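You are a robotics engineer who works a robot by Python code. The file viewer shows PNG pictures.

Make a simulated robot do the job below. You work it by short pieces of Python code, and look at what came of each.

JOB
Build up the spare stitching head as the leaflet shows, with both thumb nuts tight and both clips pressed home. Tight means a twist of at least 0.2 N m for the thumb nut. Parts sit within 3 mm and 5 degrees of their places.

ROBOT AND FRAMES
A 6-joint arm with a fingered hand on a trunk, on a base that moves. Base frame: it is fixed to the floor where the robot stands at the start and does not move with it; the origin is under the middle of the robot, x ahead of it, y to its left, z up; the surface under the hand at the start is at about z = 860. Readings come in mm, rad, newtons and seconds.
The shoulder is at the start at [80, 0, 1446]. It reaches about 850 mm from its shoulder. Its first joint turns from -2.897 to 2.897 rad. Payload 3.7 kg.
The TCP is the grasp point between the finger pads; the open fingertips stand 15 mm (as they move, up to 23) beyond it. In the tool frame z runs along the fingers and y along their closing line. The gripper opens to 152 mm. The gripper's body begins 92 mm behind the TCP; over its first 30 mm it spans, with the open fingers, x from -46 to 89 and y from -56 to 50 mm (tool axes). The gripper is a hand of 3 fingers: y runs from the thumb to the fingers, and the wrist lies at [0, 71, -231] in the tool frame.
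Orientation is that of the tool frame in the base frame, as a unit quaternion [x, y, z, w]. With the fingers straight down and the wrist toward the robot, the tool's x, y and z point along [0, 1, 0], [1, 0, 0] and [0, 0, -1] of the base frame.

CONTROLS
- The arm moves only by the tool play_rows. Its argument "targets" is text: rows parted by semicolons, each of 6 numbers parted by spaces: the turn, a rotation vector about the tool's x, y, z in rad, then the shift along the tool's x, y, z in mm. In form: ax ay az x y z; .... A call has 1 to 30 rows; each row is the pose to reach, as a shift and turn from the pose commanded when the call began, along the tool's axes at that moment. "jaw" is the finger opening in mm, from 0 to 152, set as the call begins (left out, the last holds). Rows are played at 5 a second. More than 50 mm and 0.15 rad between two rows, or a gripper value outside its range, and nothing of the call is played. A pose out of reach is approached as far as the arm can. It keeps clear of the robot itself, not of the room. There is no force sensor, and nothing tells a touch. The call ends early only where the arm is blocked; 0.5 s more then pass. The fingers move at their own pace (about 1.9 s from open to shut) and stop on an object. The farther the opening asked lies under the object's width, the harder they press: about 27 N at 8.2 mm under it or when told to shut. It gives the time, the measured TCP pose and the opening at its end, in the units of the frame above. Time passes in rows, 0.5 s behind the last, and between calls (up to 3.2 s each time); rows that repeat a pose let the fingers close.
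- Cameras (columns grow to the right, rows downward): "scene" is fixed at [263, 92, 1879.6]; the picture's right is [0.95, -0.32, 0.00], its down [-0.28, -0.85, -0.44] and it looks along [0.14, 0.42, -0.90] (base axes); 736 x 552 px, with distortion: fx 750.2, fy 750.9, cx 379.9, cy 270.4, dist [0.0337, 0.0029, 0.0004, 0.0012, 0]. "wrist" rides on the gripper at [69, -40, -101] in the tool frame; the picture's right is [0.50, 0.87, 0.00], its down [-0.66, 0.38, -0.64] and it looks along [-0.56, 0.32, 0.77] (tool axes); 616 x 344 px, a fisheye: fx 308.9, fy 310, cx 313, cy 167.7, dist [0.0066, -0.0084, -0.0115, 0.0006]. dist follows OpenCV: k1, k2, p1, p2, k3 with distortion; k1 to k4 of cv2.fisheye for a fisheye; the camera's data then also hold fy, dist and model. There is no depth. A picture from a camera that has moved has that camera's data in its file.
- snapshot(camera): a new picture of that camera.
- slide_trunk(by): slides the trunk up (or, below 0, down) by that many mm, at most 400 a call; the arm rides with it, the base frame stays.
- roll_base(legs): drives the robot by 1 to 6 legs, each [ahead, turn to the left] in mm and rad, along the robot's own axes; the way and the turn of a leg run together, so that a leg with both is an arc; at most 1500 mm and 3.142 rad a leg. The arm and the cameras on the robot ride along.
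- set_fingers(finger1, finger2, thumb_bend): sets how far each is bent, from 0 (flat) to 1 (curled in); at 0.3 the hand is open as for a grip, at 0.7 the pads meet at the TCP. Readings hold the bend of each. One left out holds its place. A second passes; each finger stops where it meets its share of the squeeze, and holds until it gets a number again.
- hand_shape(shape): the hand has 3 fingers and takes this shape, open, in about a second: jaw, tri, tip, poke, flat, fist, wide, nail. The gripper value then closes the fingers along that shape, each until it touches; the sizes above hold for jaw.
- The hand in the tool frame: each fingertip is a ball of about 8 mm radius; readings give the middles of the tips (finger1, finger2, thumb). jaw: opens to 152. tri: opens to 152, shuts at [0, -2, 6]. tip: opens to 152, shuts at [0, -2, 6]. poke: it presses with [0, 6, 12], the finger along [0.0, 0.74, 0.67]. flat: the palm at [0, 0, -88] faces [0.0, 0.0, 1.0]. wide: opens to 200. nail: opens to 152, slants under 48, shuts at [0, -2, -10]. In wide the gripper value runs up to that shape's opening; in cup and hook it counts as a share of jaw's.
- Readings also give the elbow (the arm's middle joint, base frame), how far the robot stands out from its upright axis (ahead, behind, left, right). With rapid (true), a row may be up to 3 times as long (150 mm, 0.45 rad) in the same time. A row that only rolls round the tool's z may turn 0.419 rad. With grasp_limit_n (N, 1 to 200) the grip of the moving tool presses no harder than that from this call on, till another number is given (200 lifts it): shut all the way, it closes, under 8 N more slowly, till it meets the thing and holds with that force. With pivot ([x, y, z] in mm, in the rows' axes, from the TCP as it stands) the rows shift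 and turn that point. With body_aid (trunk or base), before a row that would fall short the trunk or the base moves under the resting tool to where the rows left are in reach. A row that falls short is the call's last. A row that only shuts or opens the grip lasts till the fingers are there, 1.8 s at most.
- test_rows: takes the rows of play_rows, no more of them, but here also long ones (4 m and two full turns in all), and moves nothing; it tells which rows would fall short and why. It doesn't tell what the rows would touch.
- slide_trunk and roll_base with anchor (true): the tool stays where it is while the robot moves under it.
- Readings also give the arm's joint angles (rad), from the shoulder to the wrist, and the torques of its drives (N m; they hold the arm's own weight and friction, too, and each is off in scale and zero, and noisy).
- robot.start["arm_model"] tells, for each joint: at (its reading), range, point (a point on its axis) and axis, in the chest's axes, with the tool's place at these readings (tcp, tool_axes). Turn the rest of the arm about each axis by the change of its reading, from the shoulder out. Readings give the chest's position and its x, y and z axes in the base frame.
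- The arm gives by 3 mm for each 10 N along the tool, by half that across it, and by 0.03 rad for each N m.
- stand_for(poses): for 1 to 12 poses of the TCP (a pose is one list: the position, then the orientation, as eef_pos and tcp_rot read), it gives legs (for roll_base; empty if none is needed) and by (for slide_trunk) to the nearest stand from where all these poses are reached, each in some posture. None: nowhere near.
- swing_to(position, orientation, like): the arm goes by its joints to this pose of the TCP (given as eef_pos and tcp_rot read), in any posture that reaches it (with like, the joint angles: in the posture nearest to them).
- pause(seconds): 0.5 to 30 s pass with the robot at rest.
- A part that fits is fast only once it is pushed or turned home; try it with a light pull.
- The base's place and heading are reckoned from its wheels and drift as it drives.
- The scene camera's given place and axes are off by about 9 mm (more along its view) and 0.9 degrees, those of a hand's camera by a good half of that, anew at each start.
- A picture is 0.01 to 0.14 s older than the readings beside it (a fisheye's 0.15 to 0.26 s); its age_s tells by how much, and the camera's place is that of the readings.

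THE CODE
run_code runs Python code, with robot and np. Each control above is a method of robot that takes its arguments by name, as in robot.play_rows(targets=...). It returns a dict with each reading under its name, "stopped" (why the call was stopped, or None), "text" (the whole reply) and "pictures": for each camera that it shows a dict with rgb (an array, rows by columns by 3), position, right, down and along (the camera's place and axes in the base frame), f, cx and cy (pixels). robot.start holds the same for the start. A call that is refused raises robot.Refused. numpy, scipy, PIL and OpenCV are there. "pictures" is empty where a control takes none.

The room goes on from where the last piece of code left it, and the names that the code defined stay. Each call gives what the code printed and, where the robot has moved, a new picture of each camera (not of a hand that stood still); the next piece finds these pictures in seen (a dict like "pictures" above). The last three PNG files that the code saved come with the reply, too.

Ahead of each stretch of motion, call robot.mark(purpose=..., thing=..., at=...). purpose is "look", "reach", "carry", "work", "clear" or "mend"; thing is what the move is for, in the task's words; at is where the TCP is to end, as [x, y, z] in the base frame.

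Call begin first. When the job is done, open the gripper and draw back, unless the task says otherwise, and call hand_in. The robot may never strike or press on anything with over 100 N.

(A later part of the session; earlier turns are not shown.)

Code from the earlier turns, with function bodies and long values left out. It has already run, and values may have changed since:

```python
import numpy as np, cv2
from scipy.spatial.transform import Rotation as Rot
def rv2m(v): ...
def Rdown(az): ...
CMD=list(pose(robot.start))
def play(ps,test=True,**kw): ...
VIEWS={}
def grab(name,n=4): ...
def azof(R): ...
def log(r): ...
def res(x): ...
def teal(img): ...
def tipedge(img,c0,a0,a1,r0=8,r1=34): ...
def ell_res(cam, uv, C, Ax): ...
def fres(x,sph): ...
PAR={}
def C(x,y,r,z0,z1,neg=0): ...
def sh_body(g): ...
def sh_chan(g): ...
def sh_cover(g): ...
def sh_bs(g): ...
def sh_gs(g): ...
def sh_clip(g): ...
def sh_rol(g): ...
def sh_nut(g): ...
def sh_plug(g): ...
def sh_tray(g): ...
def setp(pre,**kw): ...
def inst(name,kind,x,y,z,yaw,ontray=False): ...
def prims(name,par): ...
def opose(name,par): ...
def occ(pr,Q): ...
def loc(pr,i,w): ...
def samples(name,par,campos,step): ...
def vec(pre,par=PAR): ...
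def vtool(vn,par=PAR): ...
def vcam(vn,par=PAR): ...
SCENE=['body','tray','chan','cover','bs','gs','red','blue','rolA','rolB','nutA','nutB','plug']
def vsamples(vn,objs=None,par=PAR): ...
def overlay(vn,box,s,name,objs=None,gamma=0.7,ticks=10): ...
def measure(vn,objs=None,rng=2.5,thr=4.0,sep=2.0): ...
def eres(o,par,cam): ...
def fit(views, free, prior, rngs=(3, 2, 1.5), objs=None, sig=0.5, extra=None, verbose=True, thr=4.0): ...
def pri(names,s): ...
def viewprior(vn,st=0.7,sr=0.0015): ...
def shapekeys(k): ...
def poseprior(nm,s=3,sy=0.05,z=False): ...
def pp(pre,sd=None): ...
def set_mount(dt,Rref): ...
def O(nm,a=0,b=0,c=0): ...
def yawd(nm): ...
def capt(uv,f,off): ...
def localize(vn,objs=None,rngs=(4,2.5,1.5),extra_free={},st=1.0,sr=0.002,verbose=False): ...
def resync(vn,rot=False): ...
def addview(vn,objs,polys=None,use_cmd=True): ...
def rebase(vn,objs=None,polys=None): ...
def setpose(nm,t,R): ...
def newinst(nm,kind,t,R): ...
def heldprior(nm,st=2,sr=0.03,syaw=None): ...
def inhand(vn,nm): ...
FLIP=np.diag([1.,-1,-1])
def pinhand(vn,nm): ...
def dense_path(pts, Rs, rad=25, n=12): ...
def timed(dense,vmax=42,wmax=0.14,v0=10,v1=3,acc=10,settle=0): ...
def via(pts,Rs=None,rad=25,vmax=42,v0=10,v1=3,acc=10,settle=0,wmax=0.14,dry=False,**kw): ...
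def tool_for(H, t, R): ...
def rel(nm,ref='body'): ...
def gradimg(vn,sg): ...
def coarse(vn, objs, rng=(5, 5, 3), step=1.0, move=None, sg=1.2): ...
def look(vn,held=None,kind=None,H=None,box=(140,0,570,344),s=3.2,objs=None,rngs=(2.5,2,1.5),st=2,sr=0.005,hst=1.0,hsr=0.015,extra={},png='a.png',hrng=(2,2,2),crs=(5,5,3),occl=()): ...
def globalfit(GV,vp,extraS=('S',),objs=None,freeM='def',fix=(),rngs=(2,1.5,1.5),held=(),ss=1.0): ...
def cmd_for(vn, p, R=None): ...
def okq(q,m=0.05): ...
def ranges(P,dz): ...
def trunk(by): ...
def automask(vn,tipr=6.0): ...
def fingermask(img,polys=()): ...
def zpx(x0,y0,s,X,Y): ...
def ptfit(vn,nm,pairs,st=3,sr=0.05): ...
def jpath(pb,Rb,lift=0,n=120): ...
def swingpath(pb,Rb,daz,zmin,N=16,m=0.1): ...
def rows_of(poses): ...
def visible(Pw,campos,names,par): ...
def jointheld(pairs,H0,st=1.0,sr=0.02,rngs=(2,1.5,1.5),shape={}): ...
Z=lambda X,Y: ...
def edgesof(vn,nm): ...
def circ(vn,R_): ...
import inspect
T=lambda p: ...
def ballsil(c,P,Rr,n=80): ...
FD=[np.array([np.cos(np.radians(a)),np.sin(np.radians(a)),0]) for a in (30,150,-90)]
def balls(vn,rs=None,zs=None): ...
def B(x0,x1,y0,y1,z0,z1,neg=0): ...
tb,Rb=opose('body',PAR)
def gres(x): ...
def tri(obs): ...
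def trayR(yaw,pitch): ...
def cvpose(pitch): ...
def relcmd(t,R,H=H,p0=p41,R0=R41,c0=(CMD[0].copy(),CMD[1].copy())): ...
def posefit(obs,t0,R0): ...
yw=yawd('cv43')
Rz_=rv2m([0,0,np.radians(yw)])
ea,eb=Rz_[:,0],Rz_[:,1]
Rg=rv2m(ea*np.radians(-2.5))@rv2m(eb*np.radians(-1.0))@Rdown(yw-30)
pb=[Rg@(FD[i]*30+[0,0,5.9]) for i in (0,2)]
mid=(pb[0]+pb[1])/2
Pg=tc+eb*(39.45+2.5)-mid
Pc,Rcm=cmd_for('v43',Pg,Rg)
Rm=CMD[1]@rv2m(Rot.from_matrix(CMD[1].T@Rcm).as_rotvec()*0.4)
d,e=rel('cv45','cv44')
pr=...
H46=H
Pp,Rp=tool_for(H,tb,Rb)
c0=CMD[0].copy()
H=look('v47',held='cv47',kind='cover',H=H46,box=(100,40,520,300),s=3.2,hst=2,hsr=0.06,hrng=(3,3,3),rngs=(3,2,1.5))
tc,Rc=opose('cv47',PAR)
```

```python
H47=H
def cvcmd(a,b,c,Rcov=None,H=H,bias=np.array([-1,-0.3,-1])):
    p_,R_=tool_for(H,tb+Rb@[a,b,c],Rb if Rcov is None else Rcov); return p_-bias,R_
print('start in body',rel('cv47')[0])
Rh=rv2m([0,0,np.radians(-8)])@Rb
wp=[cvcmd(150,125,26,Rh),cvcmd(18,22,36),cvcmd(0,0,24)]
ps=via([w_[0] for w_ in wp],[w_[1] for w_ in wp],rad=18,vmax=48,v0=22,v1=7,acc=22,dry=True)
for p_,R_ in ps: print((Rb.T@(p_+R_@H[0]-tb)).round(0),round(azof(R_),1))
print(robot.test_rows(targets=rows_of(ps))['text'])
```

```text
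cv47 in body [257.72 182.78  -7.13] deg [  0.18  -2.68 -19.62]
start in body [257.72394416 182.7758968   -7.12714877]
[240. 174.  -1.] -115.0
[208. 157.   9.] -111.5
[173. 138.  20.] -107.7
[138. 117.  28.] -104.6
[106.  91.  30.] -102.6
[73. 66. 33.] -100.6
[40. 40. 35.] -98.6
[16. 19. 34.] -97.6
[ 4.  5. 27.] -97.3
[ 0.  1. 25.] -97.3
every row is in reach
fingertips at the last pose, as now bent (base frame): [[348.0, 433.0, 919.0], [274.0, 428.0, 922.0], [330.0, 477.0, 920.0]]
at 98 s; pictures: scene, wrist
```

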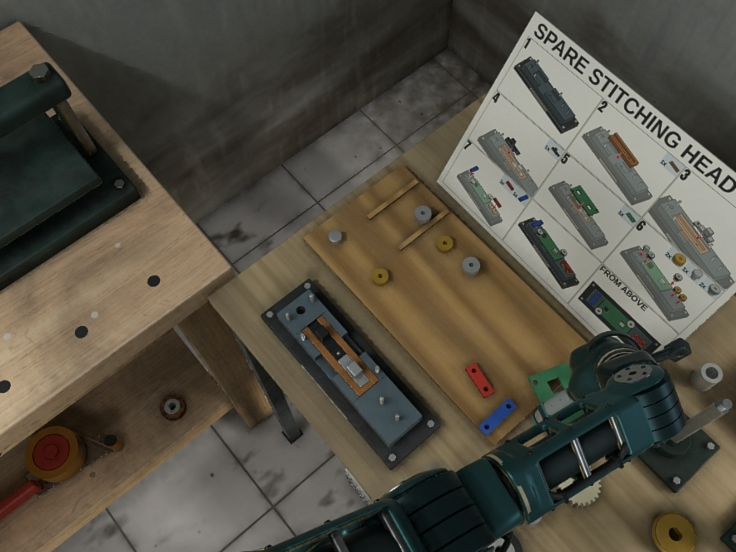

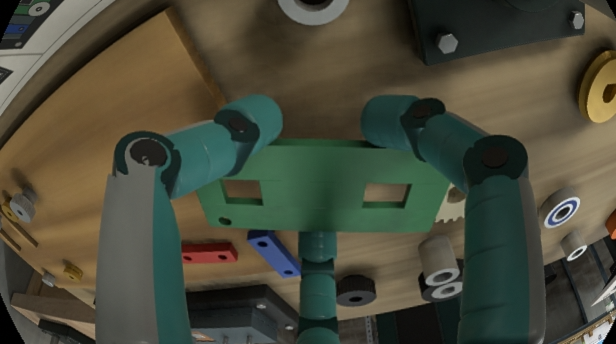

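```python
r=play(ps)
grab('v48')
H=look('v48',held='cv48',kind='cover',H=H47,box=(100,40,520,300),s=3.2,hst=2,hsr=0.06,hrng=(3,3,3),rngs=(3,2,1.5))
rel('cv48')
tc,Rc=opose('cv48',PAR)
for b in balls('v48'): print((Rc.T@(b-tc)).round(1))
for s_ in ([-50.9,-23.75,0],[50.9,23.75,0]): print((Rb.T@(O('cv48',*s_)-tb)).round(2))
```

```text
t 100.7 stop None cam-tcp [326.42 449.63 928.49] az -97.37 err [-0.06  0.05  1.55] rot [-0.003   0.0029 -0.0018] read [326.7, 448.7, 928.2] 
 gap 32.3 bend [0.6, 0.44, 0.61] tips [[24.3, 14.3, 6.9], [-48.3, 28.4, 8.2], [0.1, -27.1, 7.0]] 
 q [0.01, 0.169, 0.0, 1.693, 0.426, -1.304, 2.576] tq [0.45, 12.05, -0.47, 4.15, 0.48, 0.79, -0.14] chest z 1447.4
v48 tcp [328.12 448.86 927.94] az -97.45 seen-cmd [ 1.6458 -0.7254  0.9968 -0.0056  0.0063 -0.0032] coarse [ 1. -1.  0.]
cv48 in hand [-18.56  10.87   6.34] rot deg [ 2.06  4.02 59.2 ]
cv48 in body [ 1.01  2.42 26.26] deg [ 0.11 -0.69  0.33]
[26.7 36.3 -3.7]
[ -0.6 -36.8   0.8]
[-25.1  36.5  -1.6]
[-49.75 -21.61  25.61]
[51.77 26.46 26.92]
at 101 s; pictures: scene, wrist, a.png
```

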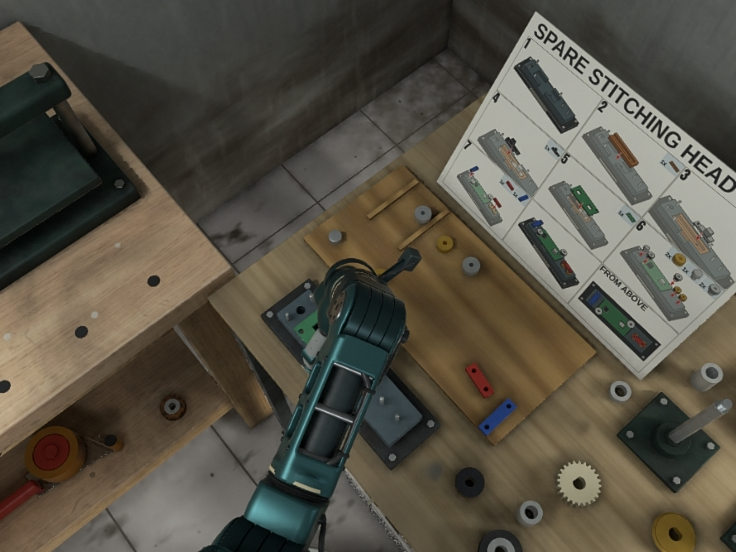

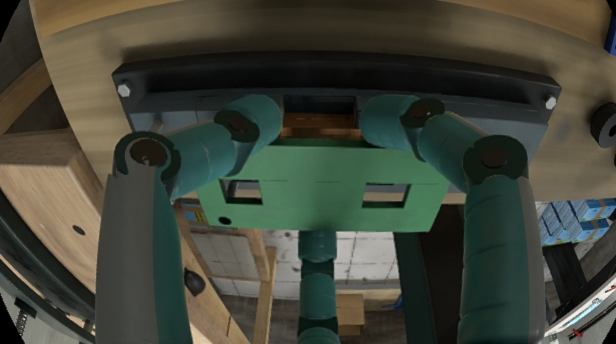

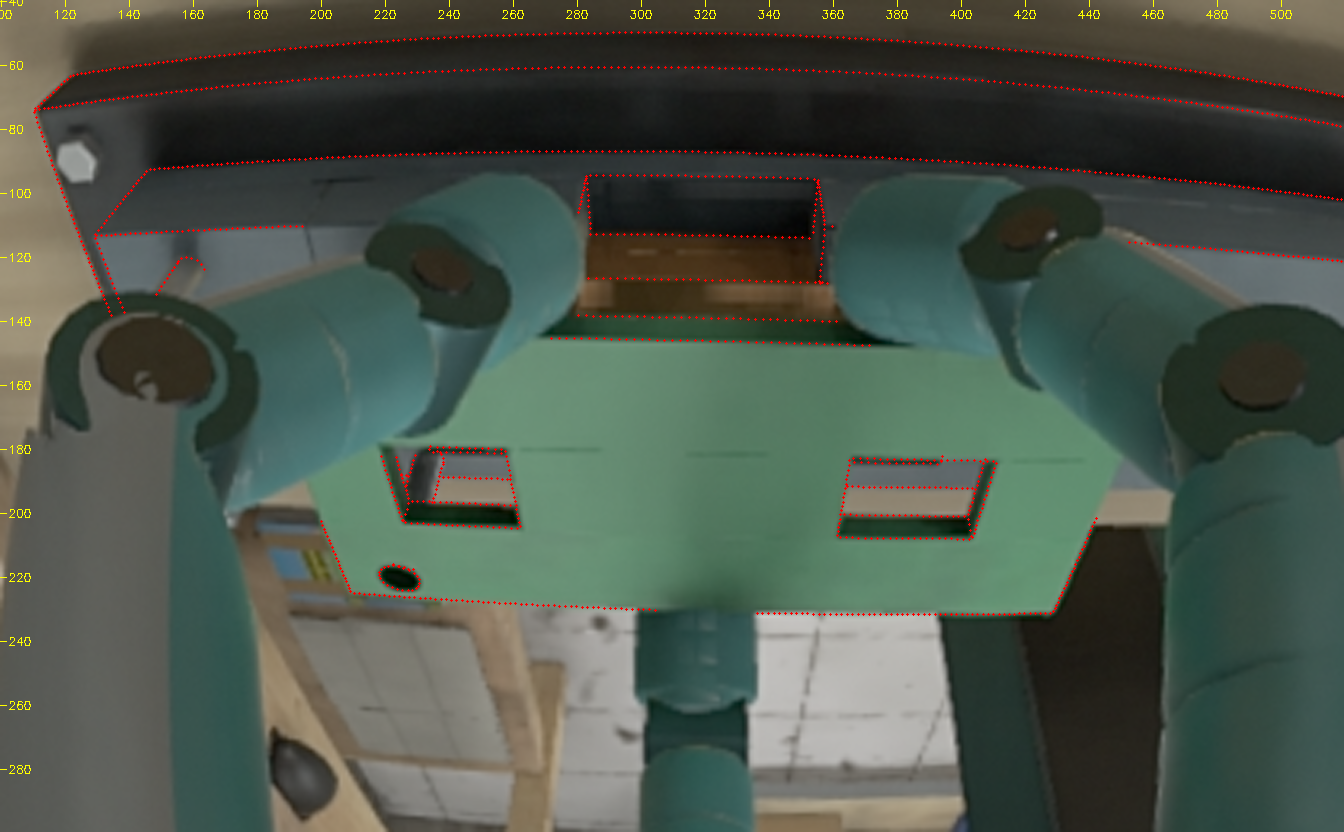

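```python
def corr(nm,vn,a,b,c,Rdes=None):
    # commanded pose that brings held part nm (as seen in view vn) to body coords a,b,c
    Hh=inhand(vn,nm); p0,R0=vtool(vn); c0=VIEWS[vn]['cmd']
    p_,R_=tool_for(Hh,tb+Rb@np.array([a,b,c],float),Rb if Rdes is None else Rdes)
    return c0[0]+(p_-p0),(R_@R0.T)@c0[1]
q=corr('cv48','v48',0.3,0.4,19)
r=play([q,q])
grab('v49')
H=look('v49',held='cv49',kind='cover',H=H,box=(100,40,520,300),s=3.2,hst=1.5,hsr=0.04,hrng=(2,2,2),rngs=(3,2,1.5))
rel('cv49')
tc,Rc=opose('cv49',PAR)
for b in balls('v49'): print((Rc.T@(b-tc)).round(1))
for s_ in ([-50.9,-23.75,0],[50.9,23.75,0]): print((Rb.T@(O('cv49',*s_)-tb)).round(2))
```

```text
t 101.4 stop None cam-tcp [325.42 450.11 918.98] az -97.37 err [ 1.01  0.83 -0.66] rot [-0.0013 -0.0006  0.0036] read [324.5, 450.3, 919.1] 
 gap 32.3 bend [0.6, 0.44, 0.61] tips [[24.3, 14.3, 6.9], [-48.3, 28.4, 8.2], [0.1, -27.1, 7.0]] 
 q [0.014, 0.157, 0.0, 1.674, 0.443, -1.271, 2.559] tq [0.01, 11.6, -0.39, 4.2, 0.47, 0.66, -0.04] chest z 1447.4
v49 tcp [324.12 449.66 919.07] az -97.50 seen-cmd [-0.2968  0.3809 -0.559  -0.0036  0.0086  0.0014] coarse [-1.  0. -1.]
cv49 in hand [-18.47  10.94   6.34] rot deg [ 2.14  3.94 59.29]
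cv49 in body [-1.29 -0.92 17.46] deg [-0.05  0.25  0.16]
[26.5 36.3 -3.6]
[ -0.7 -36.9   0.8]
[-25.3  36.4  -1.7]
[-52.12 -24.81  17.71]
[49.54 22.98 17.22]
at 101 s; pictures: scene, wrist, a.png
```

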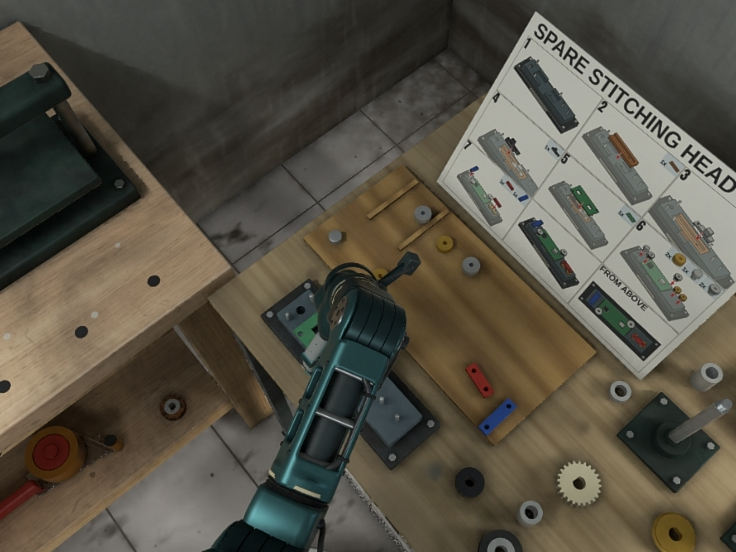

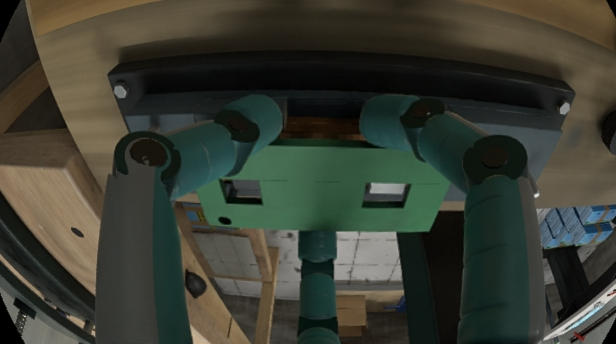

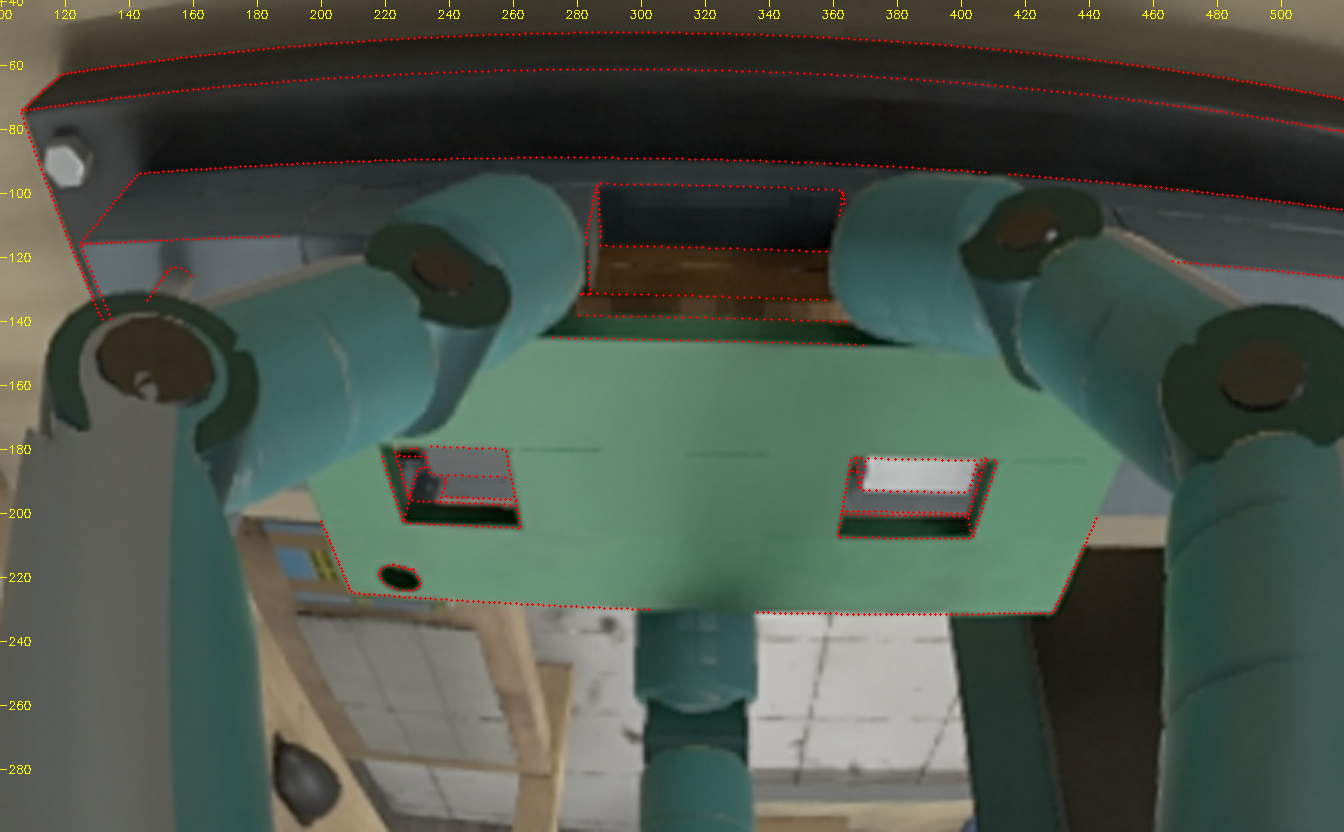

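```python
qs=[corr('cv49','v49',a_,b_,c_) for a_,b_,c_ in ((0.2,0.2,17.3),(0.1,0.1,15),(0,0,12),(0,0,9))]
r=play(qs)
grab('v50')
H=look('v50',held='cv50',kind='cover',H=H,box=(100,40,520,300),s=3.2,hst=2,hsr=0.06,hrng=(3,3,3),rngs=(3,2,1.5))
rel('cv50')
tc,Rc=opose('cv50',PAR)
for b in balls('v50'): print((Rc.T@(b-tc)).round(1))
for s_ in ([-50.9,-23.75,0],[50.9,23.75,0]): print((Rb.T@(O('cv50',*s_)-tb)).round(2))
```

```text
t 102.5 stop None cam-tcp [326.5  450.05 909.52] az -97.33 err [ 0.72  1.63 -1.67] rot [0.0024 0.0023 0.0071] read [326.7, 449.3, 911.5] 
 gap 32.3 bend [0.6, 0.44, 0.61] tips [[24.3, 14.3, 6.9], [-48.3, 28.4, 8.2], [0.1, -27.1, 7.0]] 
 q [0.019, 0.155, 0.0, 1.642, 0.45, -1.244, 2.539] tq [-0.12, 12.21, -0.42, 3.73, 0.49, 0.75, -0.11] chest z 1447.4
v50 tcp [325.21 448.34 910.79] az -97.49 seen-cmd [-0.5589 -0.0743 -0.3924  0.0019  0.0045  0.0042] coarse [-1.  0. -1.]
cv50 in hand [-18.36  10.9    6.18] rot deg [ 2.26  3.99 59.3 ]
cv50 in body [ 0.39 -0.27  9.19] deg [0.46 0.22 0.14]
[26.5 36.2 -3.8]
[ -0.7 -37.    0.7]
[-25.4  36.3  -1.9]
[-50.45 -24.14   9.19]
[51.24 23.61  9.19]
at 102 s; pictures: scene, wrist, a.png
```

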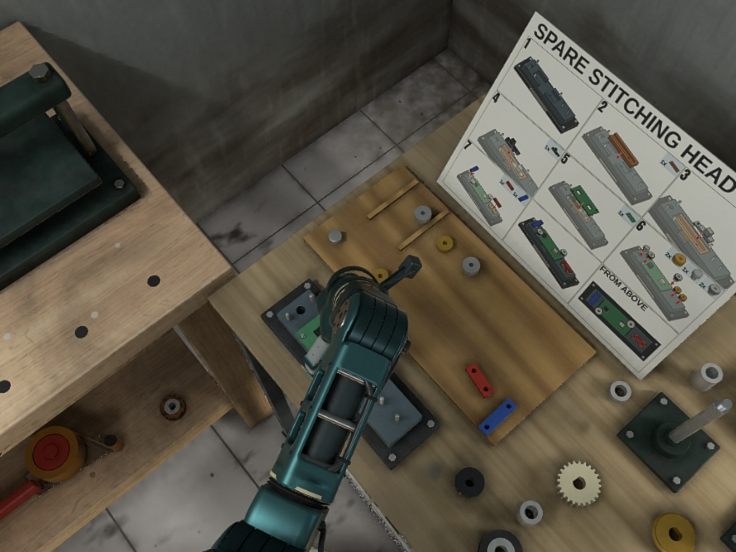

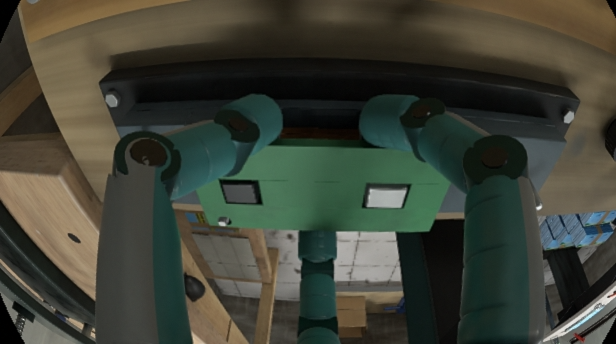

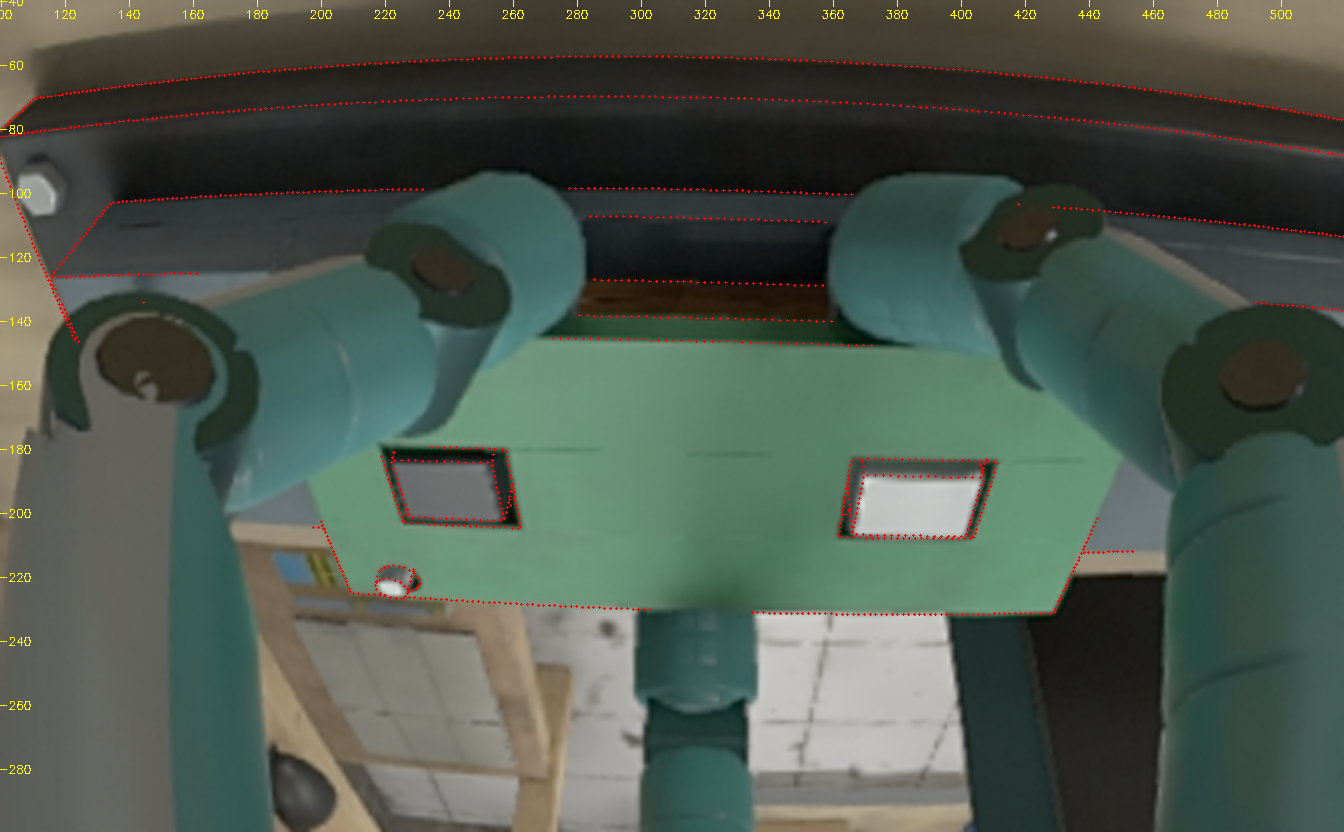

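```python
qs=[corr('cv50','v50',a_,b_,c_) for a_,b_,c_ in ((0,0.3,6.5),(0,0.7,4))]
r=play(qs)
robot.mark(purpose='clear',thing='cover',at=list((CMD[0]+[0,0,40]).round(0)))
c0=CMD[0].copy(); eb_=Rb[:,1]
Rl=Rdown(azof(CMD[1]))
r=play([(c0,CMD[1]),(c0+0.5*eb_+[0,0,2],CMD[1]),(c0+[0,0,14],CMD[1]),(c0+4*eb_+[0,0,34],Rl),(c0+10*eb_+[0,0,42],Rl)],jaw=108)
grab('v51')
newinst('cvS','cover',tb,Rb)
look('v51',png=None,occl=['cvS'])
pr=poseprior('cvS',2,0.05,z=True); pr.update(pri(['@cvS.rx','@cvS.ry'],0.04)); sd=fit(['v51'],list(pr),pr,rngs=(3,2.5,2,1.5),objs=['cvS'],verbose=False)
rel('cvS'); overlay('v51',(100,20,520,300),3.2,'a.png',ticks=20)
```

```text
t 103.3 stop None cam-tcp [326.29 450.35 904.29] az -97.81 err [-0.27  1.21 -1.53] rot [ 0.0012 -0.0019  0.0014] read [326.5, 450.1, 905.1] 
 gap 33.4 bend [0.6, 0.44, 0.6] tips [[24.3, 14.3, 6.9], [-48.3, 28.4, 8.2], [0.1, -28.1, 7.1]] 
 q [0.016, 0.162, 0.0, 1.614, 0.443, -1.229, 2.541] tq [-0.01, 11.63, -0.45, 3.94, 0.49, 0.75, -0.06] chest z 1447.4
t 105.8 stop None cam-tcp [336.04 454.03 946.32] az -97.86 err [ 0.27  0.98 -1.5 ] rot [-0.0002  0.0056  0.0005] read [335.8, 453.3, 948.2] 
 gap 117.1 bend [0.42, 0.37, 0.4] tips [[54.5, 30.5, 6.5], [-61.7, 35.5, 5.8], [0.4, -62.3, 6.6]] 
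 q [-0.012, 0.182, 0.0, 1.754, 0.361, -1.335, 2.604] tq [-0.31, 11.54, -0.45, 3.38, 0.25, 0.61, -0.16] chest z 1447.4
v51 tcp [334.33 453.03 946.61] az -98.01 seen-cmd [-1.436  -0.0252 -1.2087  0.0007  0.0065 -0.0021] coarse [-2.  0. -1.]
cvS in body [0.21 0.22 0.26] deg [-0.25  0.08 -0.32]
at 106 s; pictures: scene, wrist, a.png
```

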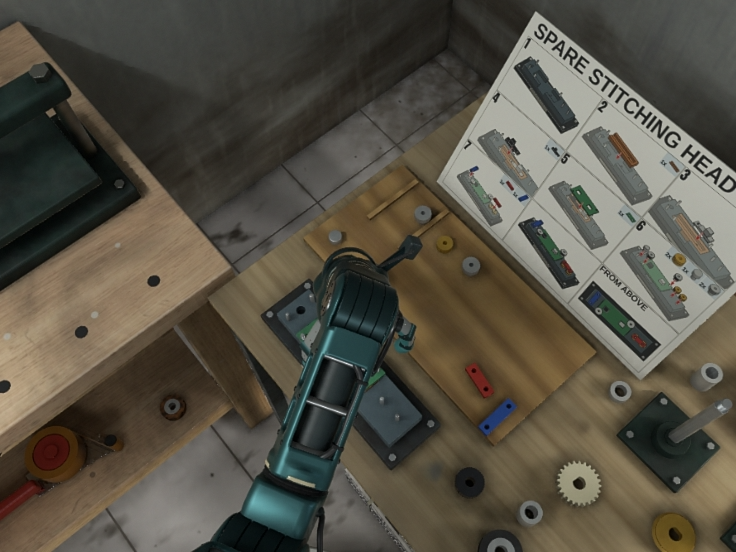

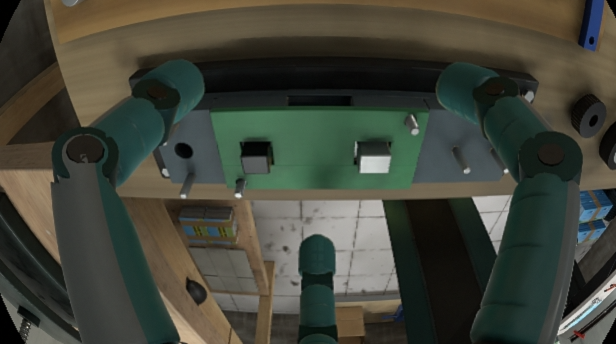

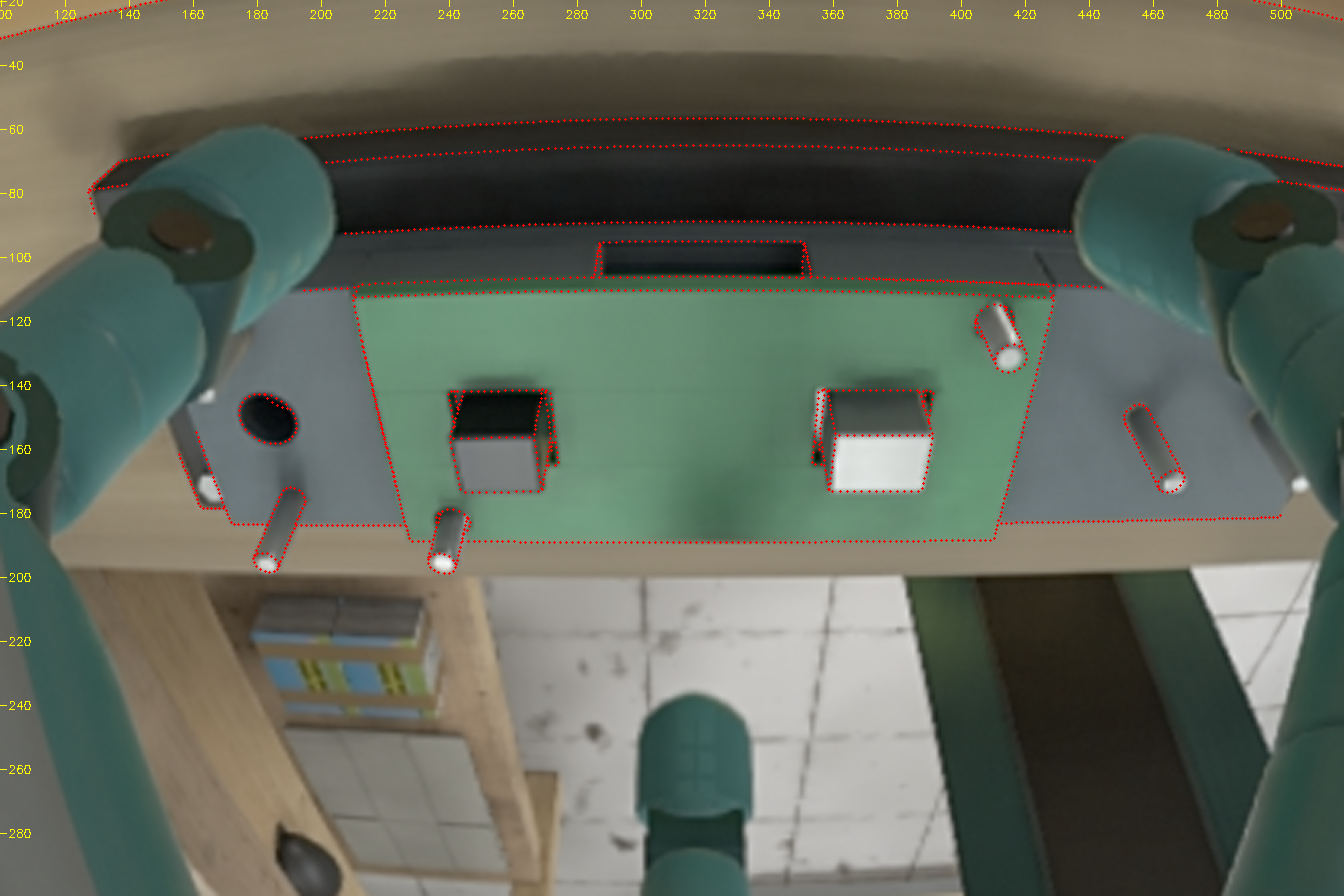

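```python
SCENE.append('cvS')
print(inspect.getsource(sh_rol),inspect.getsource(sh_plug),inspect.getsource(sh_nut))
P=O('rolB'); 
robot.mark(purpose='reach',thing='roller',at=[P[0].round(),P[1].round(),884])
r=via([[P[0]-8,P[1]-12,932],[P[0]+0.3,P[1],906]],[265,266],rad=18,vmax=36,v0=14,v1=4,acc=12,settle=1,jaw=38,grasp_limit_n=10)
grab('v52')
look('v52',box=(100,0,560,300),s=2.9,extra={**poseprior('rolB',1),**poseprior('plug',1)})
print(O('rolB').round(2),O('plug').round(2))
print(inhand('v52','rolB')[0].round(2))
```

```text
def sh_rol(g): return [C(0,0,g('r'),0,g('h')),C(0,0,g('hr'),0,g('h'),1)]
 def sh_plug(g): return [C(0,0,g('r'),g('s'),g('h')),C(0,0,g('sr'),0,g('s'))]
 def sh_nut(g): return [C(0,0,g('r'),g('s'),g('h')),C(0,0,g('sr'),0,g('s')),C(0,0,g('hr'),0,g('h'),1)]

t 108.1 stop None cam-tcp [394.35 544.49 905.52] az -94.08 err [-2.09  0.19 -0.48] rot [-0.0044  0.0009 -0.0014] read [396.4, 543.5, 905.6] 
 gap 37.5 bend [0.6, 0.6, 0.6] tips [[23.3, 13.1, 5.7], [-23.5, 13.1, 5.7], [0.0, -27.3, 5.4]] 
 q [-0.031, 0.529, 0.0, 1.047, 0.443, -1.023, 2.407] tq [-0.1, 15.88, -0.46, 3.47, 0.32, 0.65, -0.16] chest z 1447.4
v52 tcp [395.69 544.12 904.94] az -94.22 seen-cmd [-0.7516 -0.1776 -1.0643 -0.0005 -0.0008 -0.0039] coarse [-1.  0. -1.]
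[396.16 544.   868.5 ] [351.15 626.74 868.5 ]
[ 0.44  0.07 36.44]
at 108 s; pictures: scene, wrist, a.png
```

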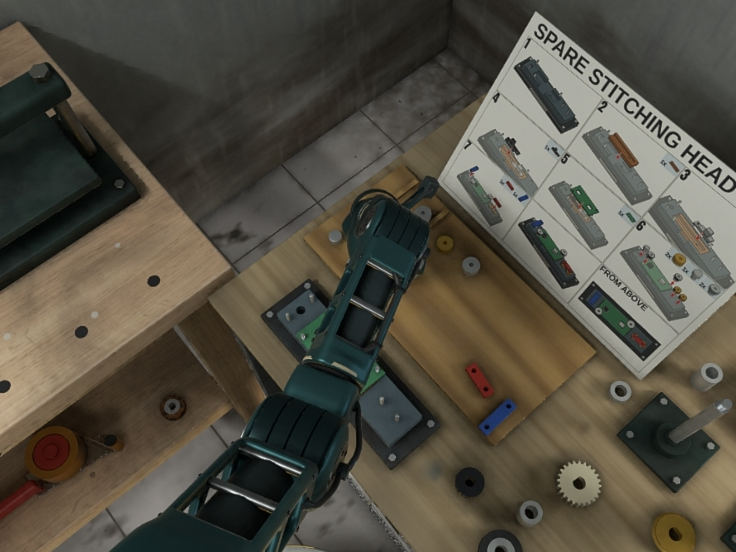

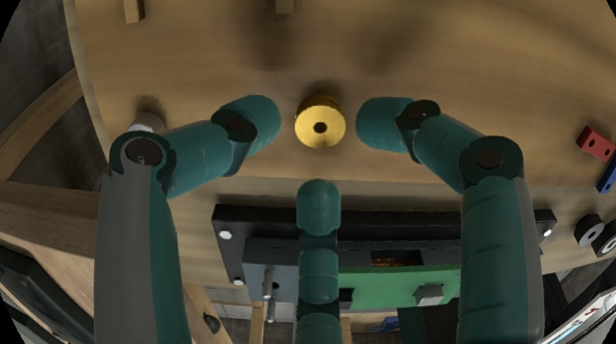

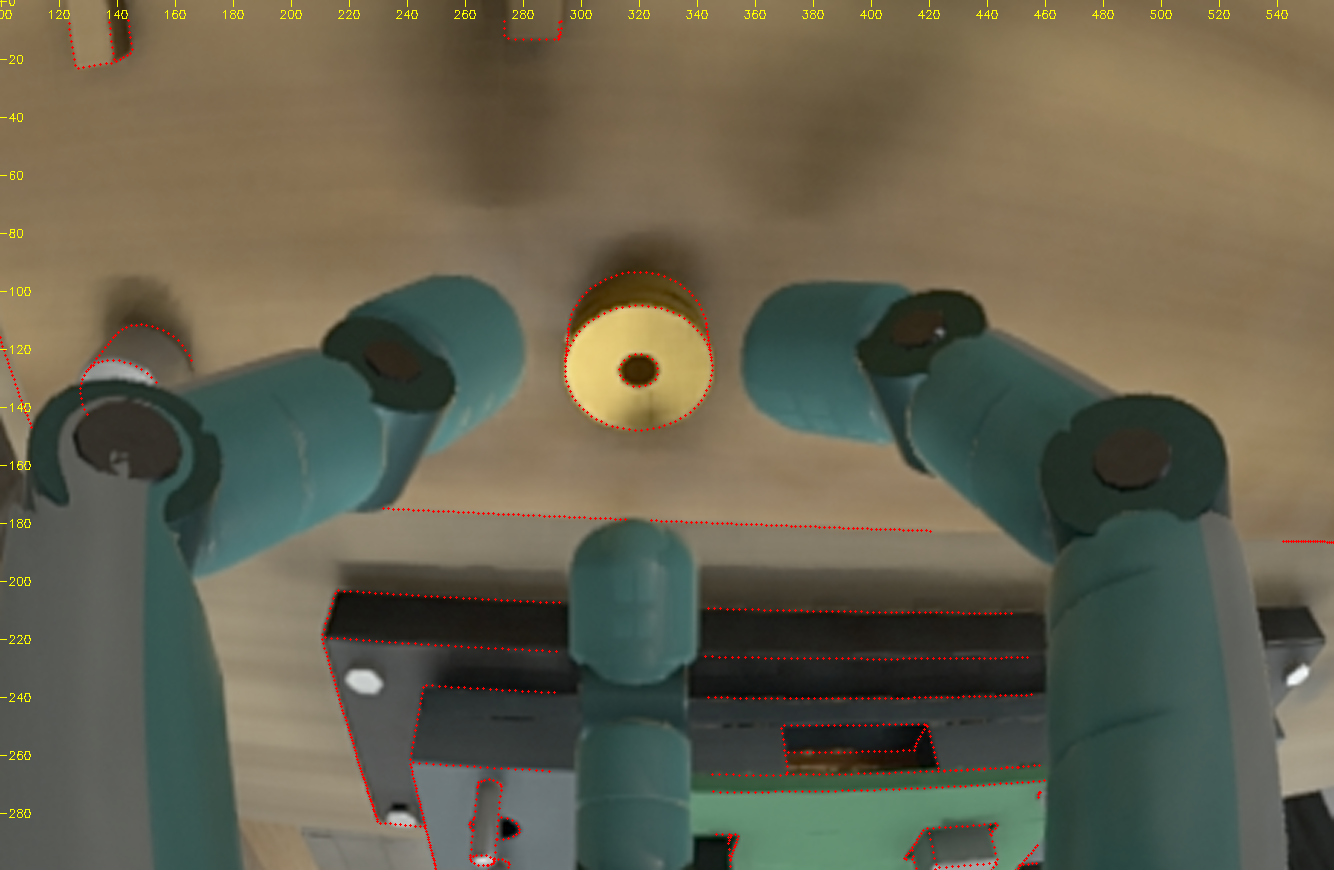

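```python
p,R=vtool('v52'); d=O('rolB')-p
P1=CMD[0]+[d[0],d[1],-21.3]
r=via([P1],vmax=9,v0=6,v1=2,acc=3)
r=play([tuple(CMD)],jaw=0,grasp_limit_n=10)
grab('v53')
H=look('v53',held='rol53',kind='rol',H=(np.array([0,0,15.5]),FLIP.copy()),box=(200,60,440,260),s=5.5,hst=1.5,hsr=0.03,objs=[n for n in SCENE if n!='rolB'])
rel('rol53','tray')
for b in balls('v53'): print(T(b).round(1), np.hypot(*(b-O('rol53'))[:2]).round(1))
```

```text
t 109.6 stop None cam-tcp [396.7  545.39 884.99] az -94.16 err [-0.2   1.21  0.29] rot [-0.0044  0.0019 -0.0028] read [398.1, 545.0, 886.6] 
 gap 38.6 bend [0.6, 0.6, 0.6] tips [[24.1, 14.0, 5.9], [-23.5, 13.1, 5.7], [0.0, -27.3, 5.4]] 
 q [-0.03, 0.548, 0.0, 0.934, 0.473, -0.939, 2.356] tq [0.01, 15.94, -0.42, 1.92, 0.24, 0.61, -0.24] chest z 1446.8
t 110.3 stop None cam-tcp [396.7  545.77 885.07] az -94.15 err [-0.21  1.59  0.37] rot [-0.0035  0.0021 -0.0027] read [398.1, 545.4, 886.7] 
 gap 24.3 bend [0.63, 0.63, 0.64] tips [[17.9, 11.7, 5.6], [-18.2, 9.8, 6.4], [-0.7, -20.1, 6.0]] 
 q [-0.03, 0.55, 0.0, 0.934, 0.473, -0.939, 2.354] tq [0.14, 14.41, -0.43, 2.39, 0.07, 0.46, -0.23] chest z 1446.8
v53 tcp [396.59 544.86 884.54] az -94.22 seen-cmd [-0.3151  0.6764 -0.1629  0.0011  0.0001 -0.0038] coarse [0. 1. 0.]
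rol53 in hand [-0.32  0.82 15.72] rot deg [-0.19 -0.57  0.  ]
rol53 in tray [-76.38 -56.78   0.32] deg [-0.44  0.45 62.72]
[-57.  -43.3  10.7] 23.6
[-75.9 -79.1   9.9] 22.3
[-96.9 -45.9  10.4] 23.2
at 110 s; pictures: scene, wrist, a.png
```

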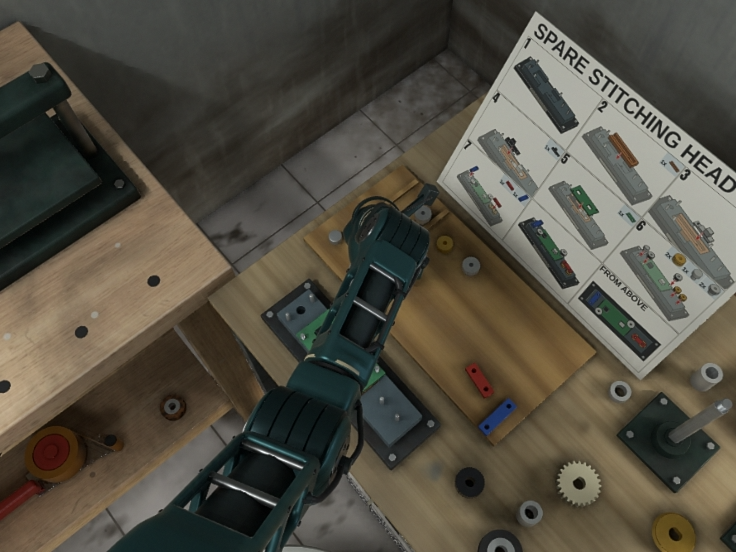

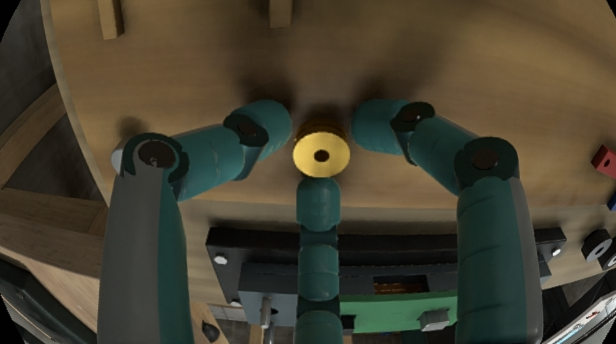

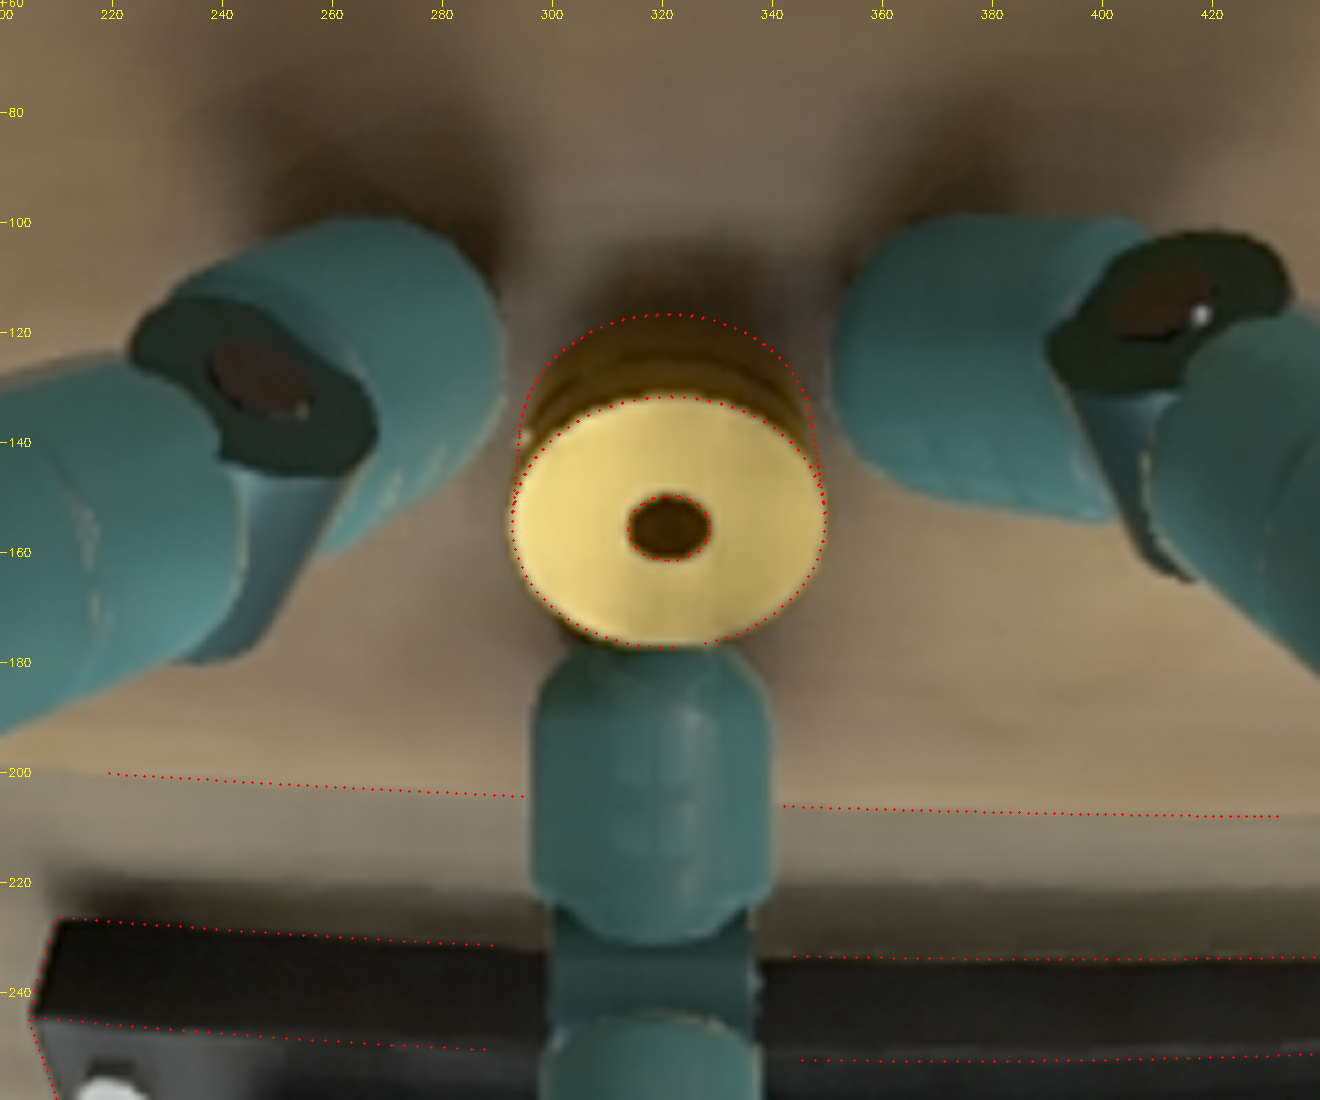

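```python
SCENE.remove('rolB')
Pp=tb+Rb@[87.65,0,16+3]
robot.mark(purpose='carry',thing='roller',at=list(Pp.round(0)))
c0=CMD[0].copy(); dirn=(Pp-c0); dirn[2]=0; dirn/=np.linalg.norm(dirn)
r=play([(c0+[0,0,1],CMD[1]),(c0+[0,0,7],CMD[1]),(c0+[0,0,18]+3*dirn,CMD[1]),(c0+[0,0,28]+10*dirn,CMD[1])])
grab('v54')
H=look('v54',held='rol54',kind='rol',H=H,box=(200,60,440,260),s=5.5,hst=1.5,hsr=0.05,hrng=(3,3,3))
rel('rol54','tray')
for b in balls('v54'): print((b-O('rol54'))[2].round(1), np.hypot(*(b-O('rol54'))[:2]).round(1))
```

```text
t 111.7 stop None cam-tcp [394.75 534.63 911.12] az -94.14 err [ 0.81  0.   -1.58] rot [-0.0057  0.0016 -0.0025] read [394.7, 534.2, 911.4] 
 gap 20.5 bend [0.65, 0.65, 0.65] tips [[16.2, 8.8, 5.0], [-15.3, 9.3, 6.4], [0.5, -15.9, 6.4]] 
 q [-0.023, 0.492, 0.0, 1.138, 0.435, -1.075, 2.424] tq [-0.41, 16.63, -0.41, 3.09, 0.29, 0.72, -0.2] chest z 1446.8
v54 tcp [392.8  534.3  911.72] az -94.24 seen-cmd [-1.1346 -0.3346 -0.9815 -0.001   0.0005 -0.0041] coarse [-2.  0. -1.]
rol54 in hand [ 0.05  0.84 15.1 ] rot deg [-0.42  0.07  0.  ]
rol54 in tray [-67.93 -64.1   28.12] deg [-0.41 -0.3  62.71]
10.4 20.3
9.0 19.8
9.0 19.1
at 112 s; pictures: scene, wrist, a.png
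```

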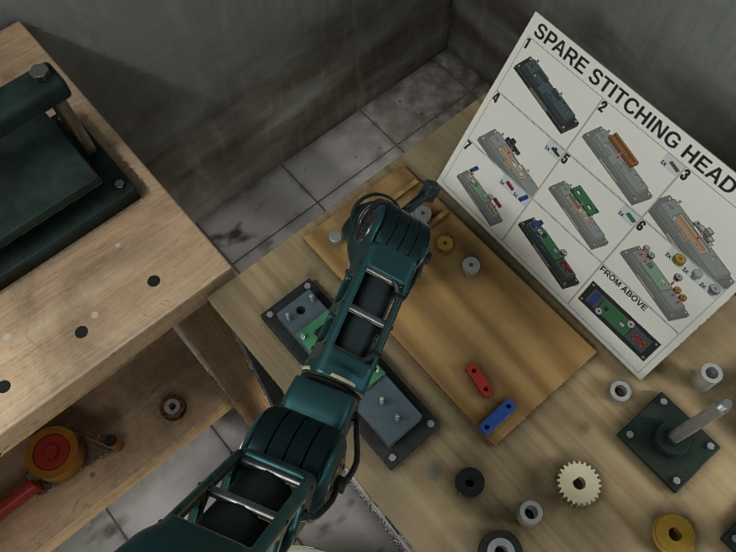

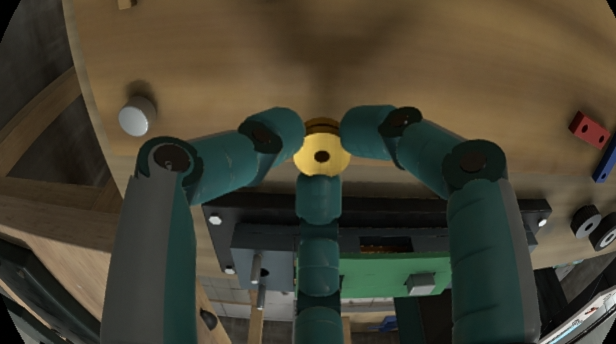

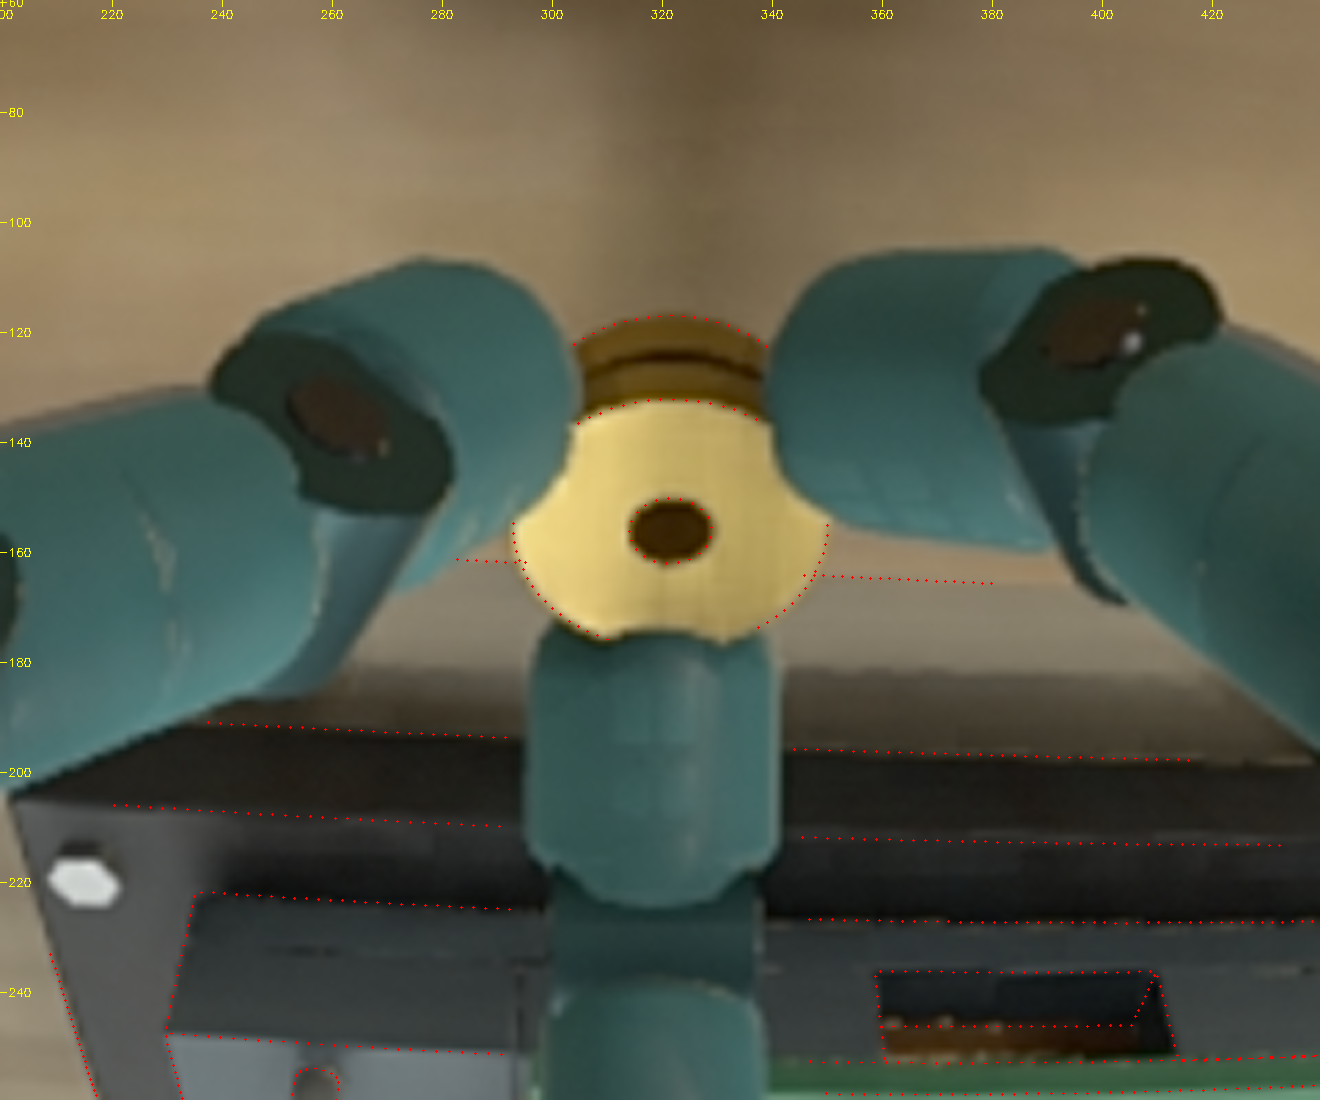

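```python
def BP(a,b,c): return tb+Rb@np.array([a,b,c],float)
def tcorr(nm,vn,a,b,c):
    # translation only: commanded pose that brings the held part's origin to body coords
    c0=VIEWS[vn]['cmd']; return c0[0]+(BP(a,b,c)-O(nm)),c0[1]
bias=np.array([-1,-0.2,-1])
Rp=Rdown(268); off=Rp@H[0]
r=via([BP(70,55,36)-off-bias,BP(87.65,0,31)-off-bias,BP(87.65,0,24)-off-bias],[Rp]*3,rad=12,vmax=42,v0=16,v1=2.5,acc=14,settle=1)
grab('v55')
H=look('v55',held='rol55',kind='rol',H=H,box=(160,20,480,260),s=4.2,hst=1,hsr=0.03,hrng=(2,2,2))
rel('rol55')
```

```text
t 113.7 stop None cam-tcp [340.66 361.29 935.62] az -92.11 err [ 0.12  0.43 -1.14] rot [-0.0038 -0.0017 -0.0019] read [340.1, 359.6, 937.4] 
 gap 20.6 bend [0.65, 0.65, 0.65] tips [[16.2, 8.8, 5.0], [-15.3, 9.3, 6.4], [0.5, -15.9, 6.4]] 
 q [0.22, 0.016, 0.0, 1.923, 0.524, -1.471, 2.318] tq [-0.8, 8.7, -0.44, 2.93, 0.35, 0.67, -0.18] chest z 1446.8
v55 tcp [340.96 359.37 937.56] az -92.30 seen-cmd [ 0.4146 -1.4915  0.7971 -0.0027  0.0031 -0.0053] coarse [ 1. -2.  1.]
rol55 in hand [ 0.07  0.78 15.22] rot deg [-0.03  0.08  0.  ]
rol55 in body [89.36  0.77 25.68] deg [-0.22 -0.02 64.68]
at 114 s; pictures: scene, wrist, a.png
```

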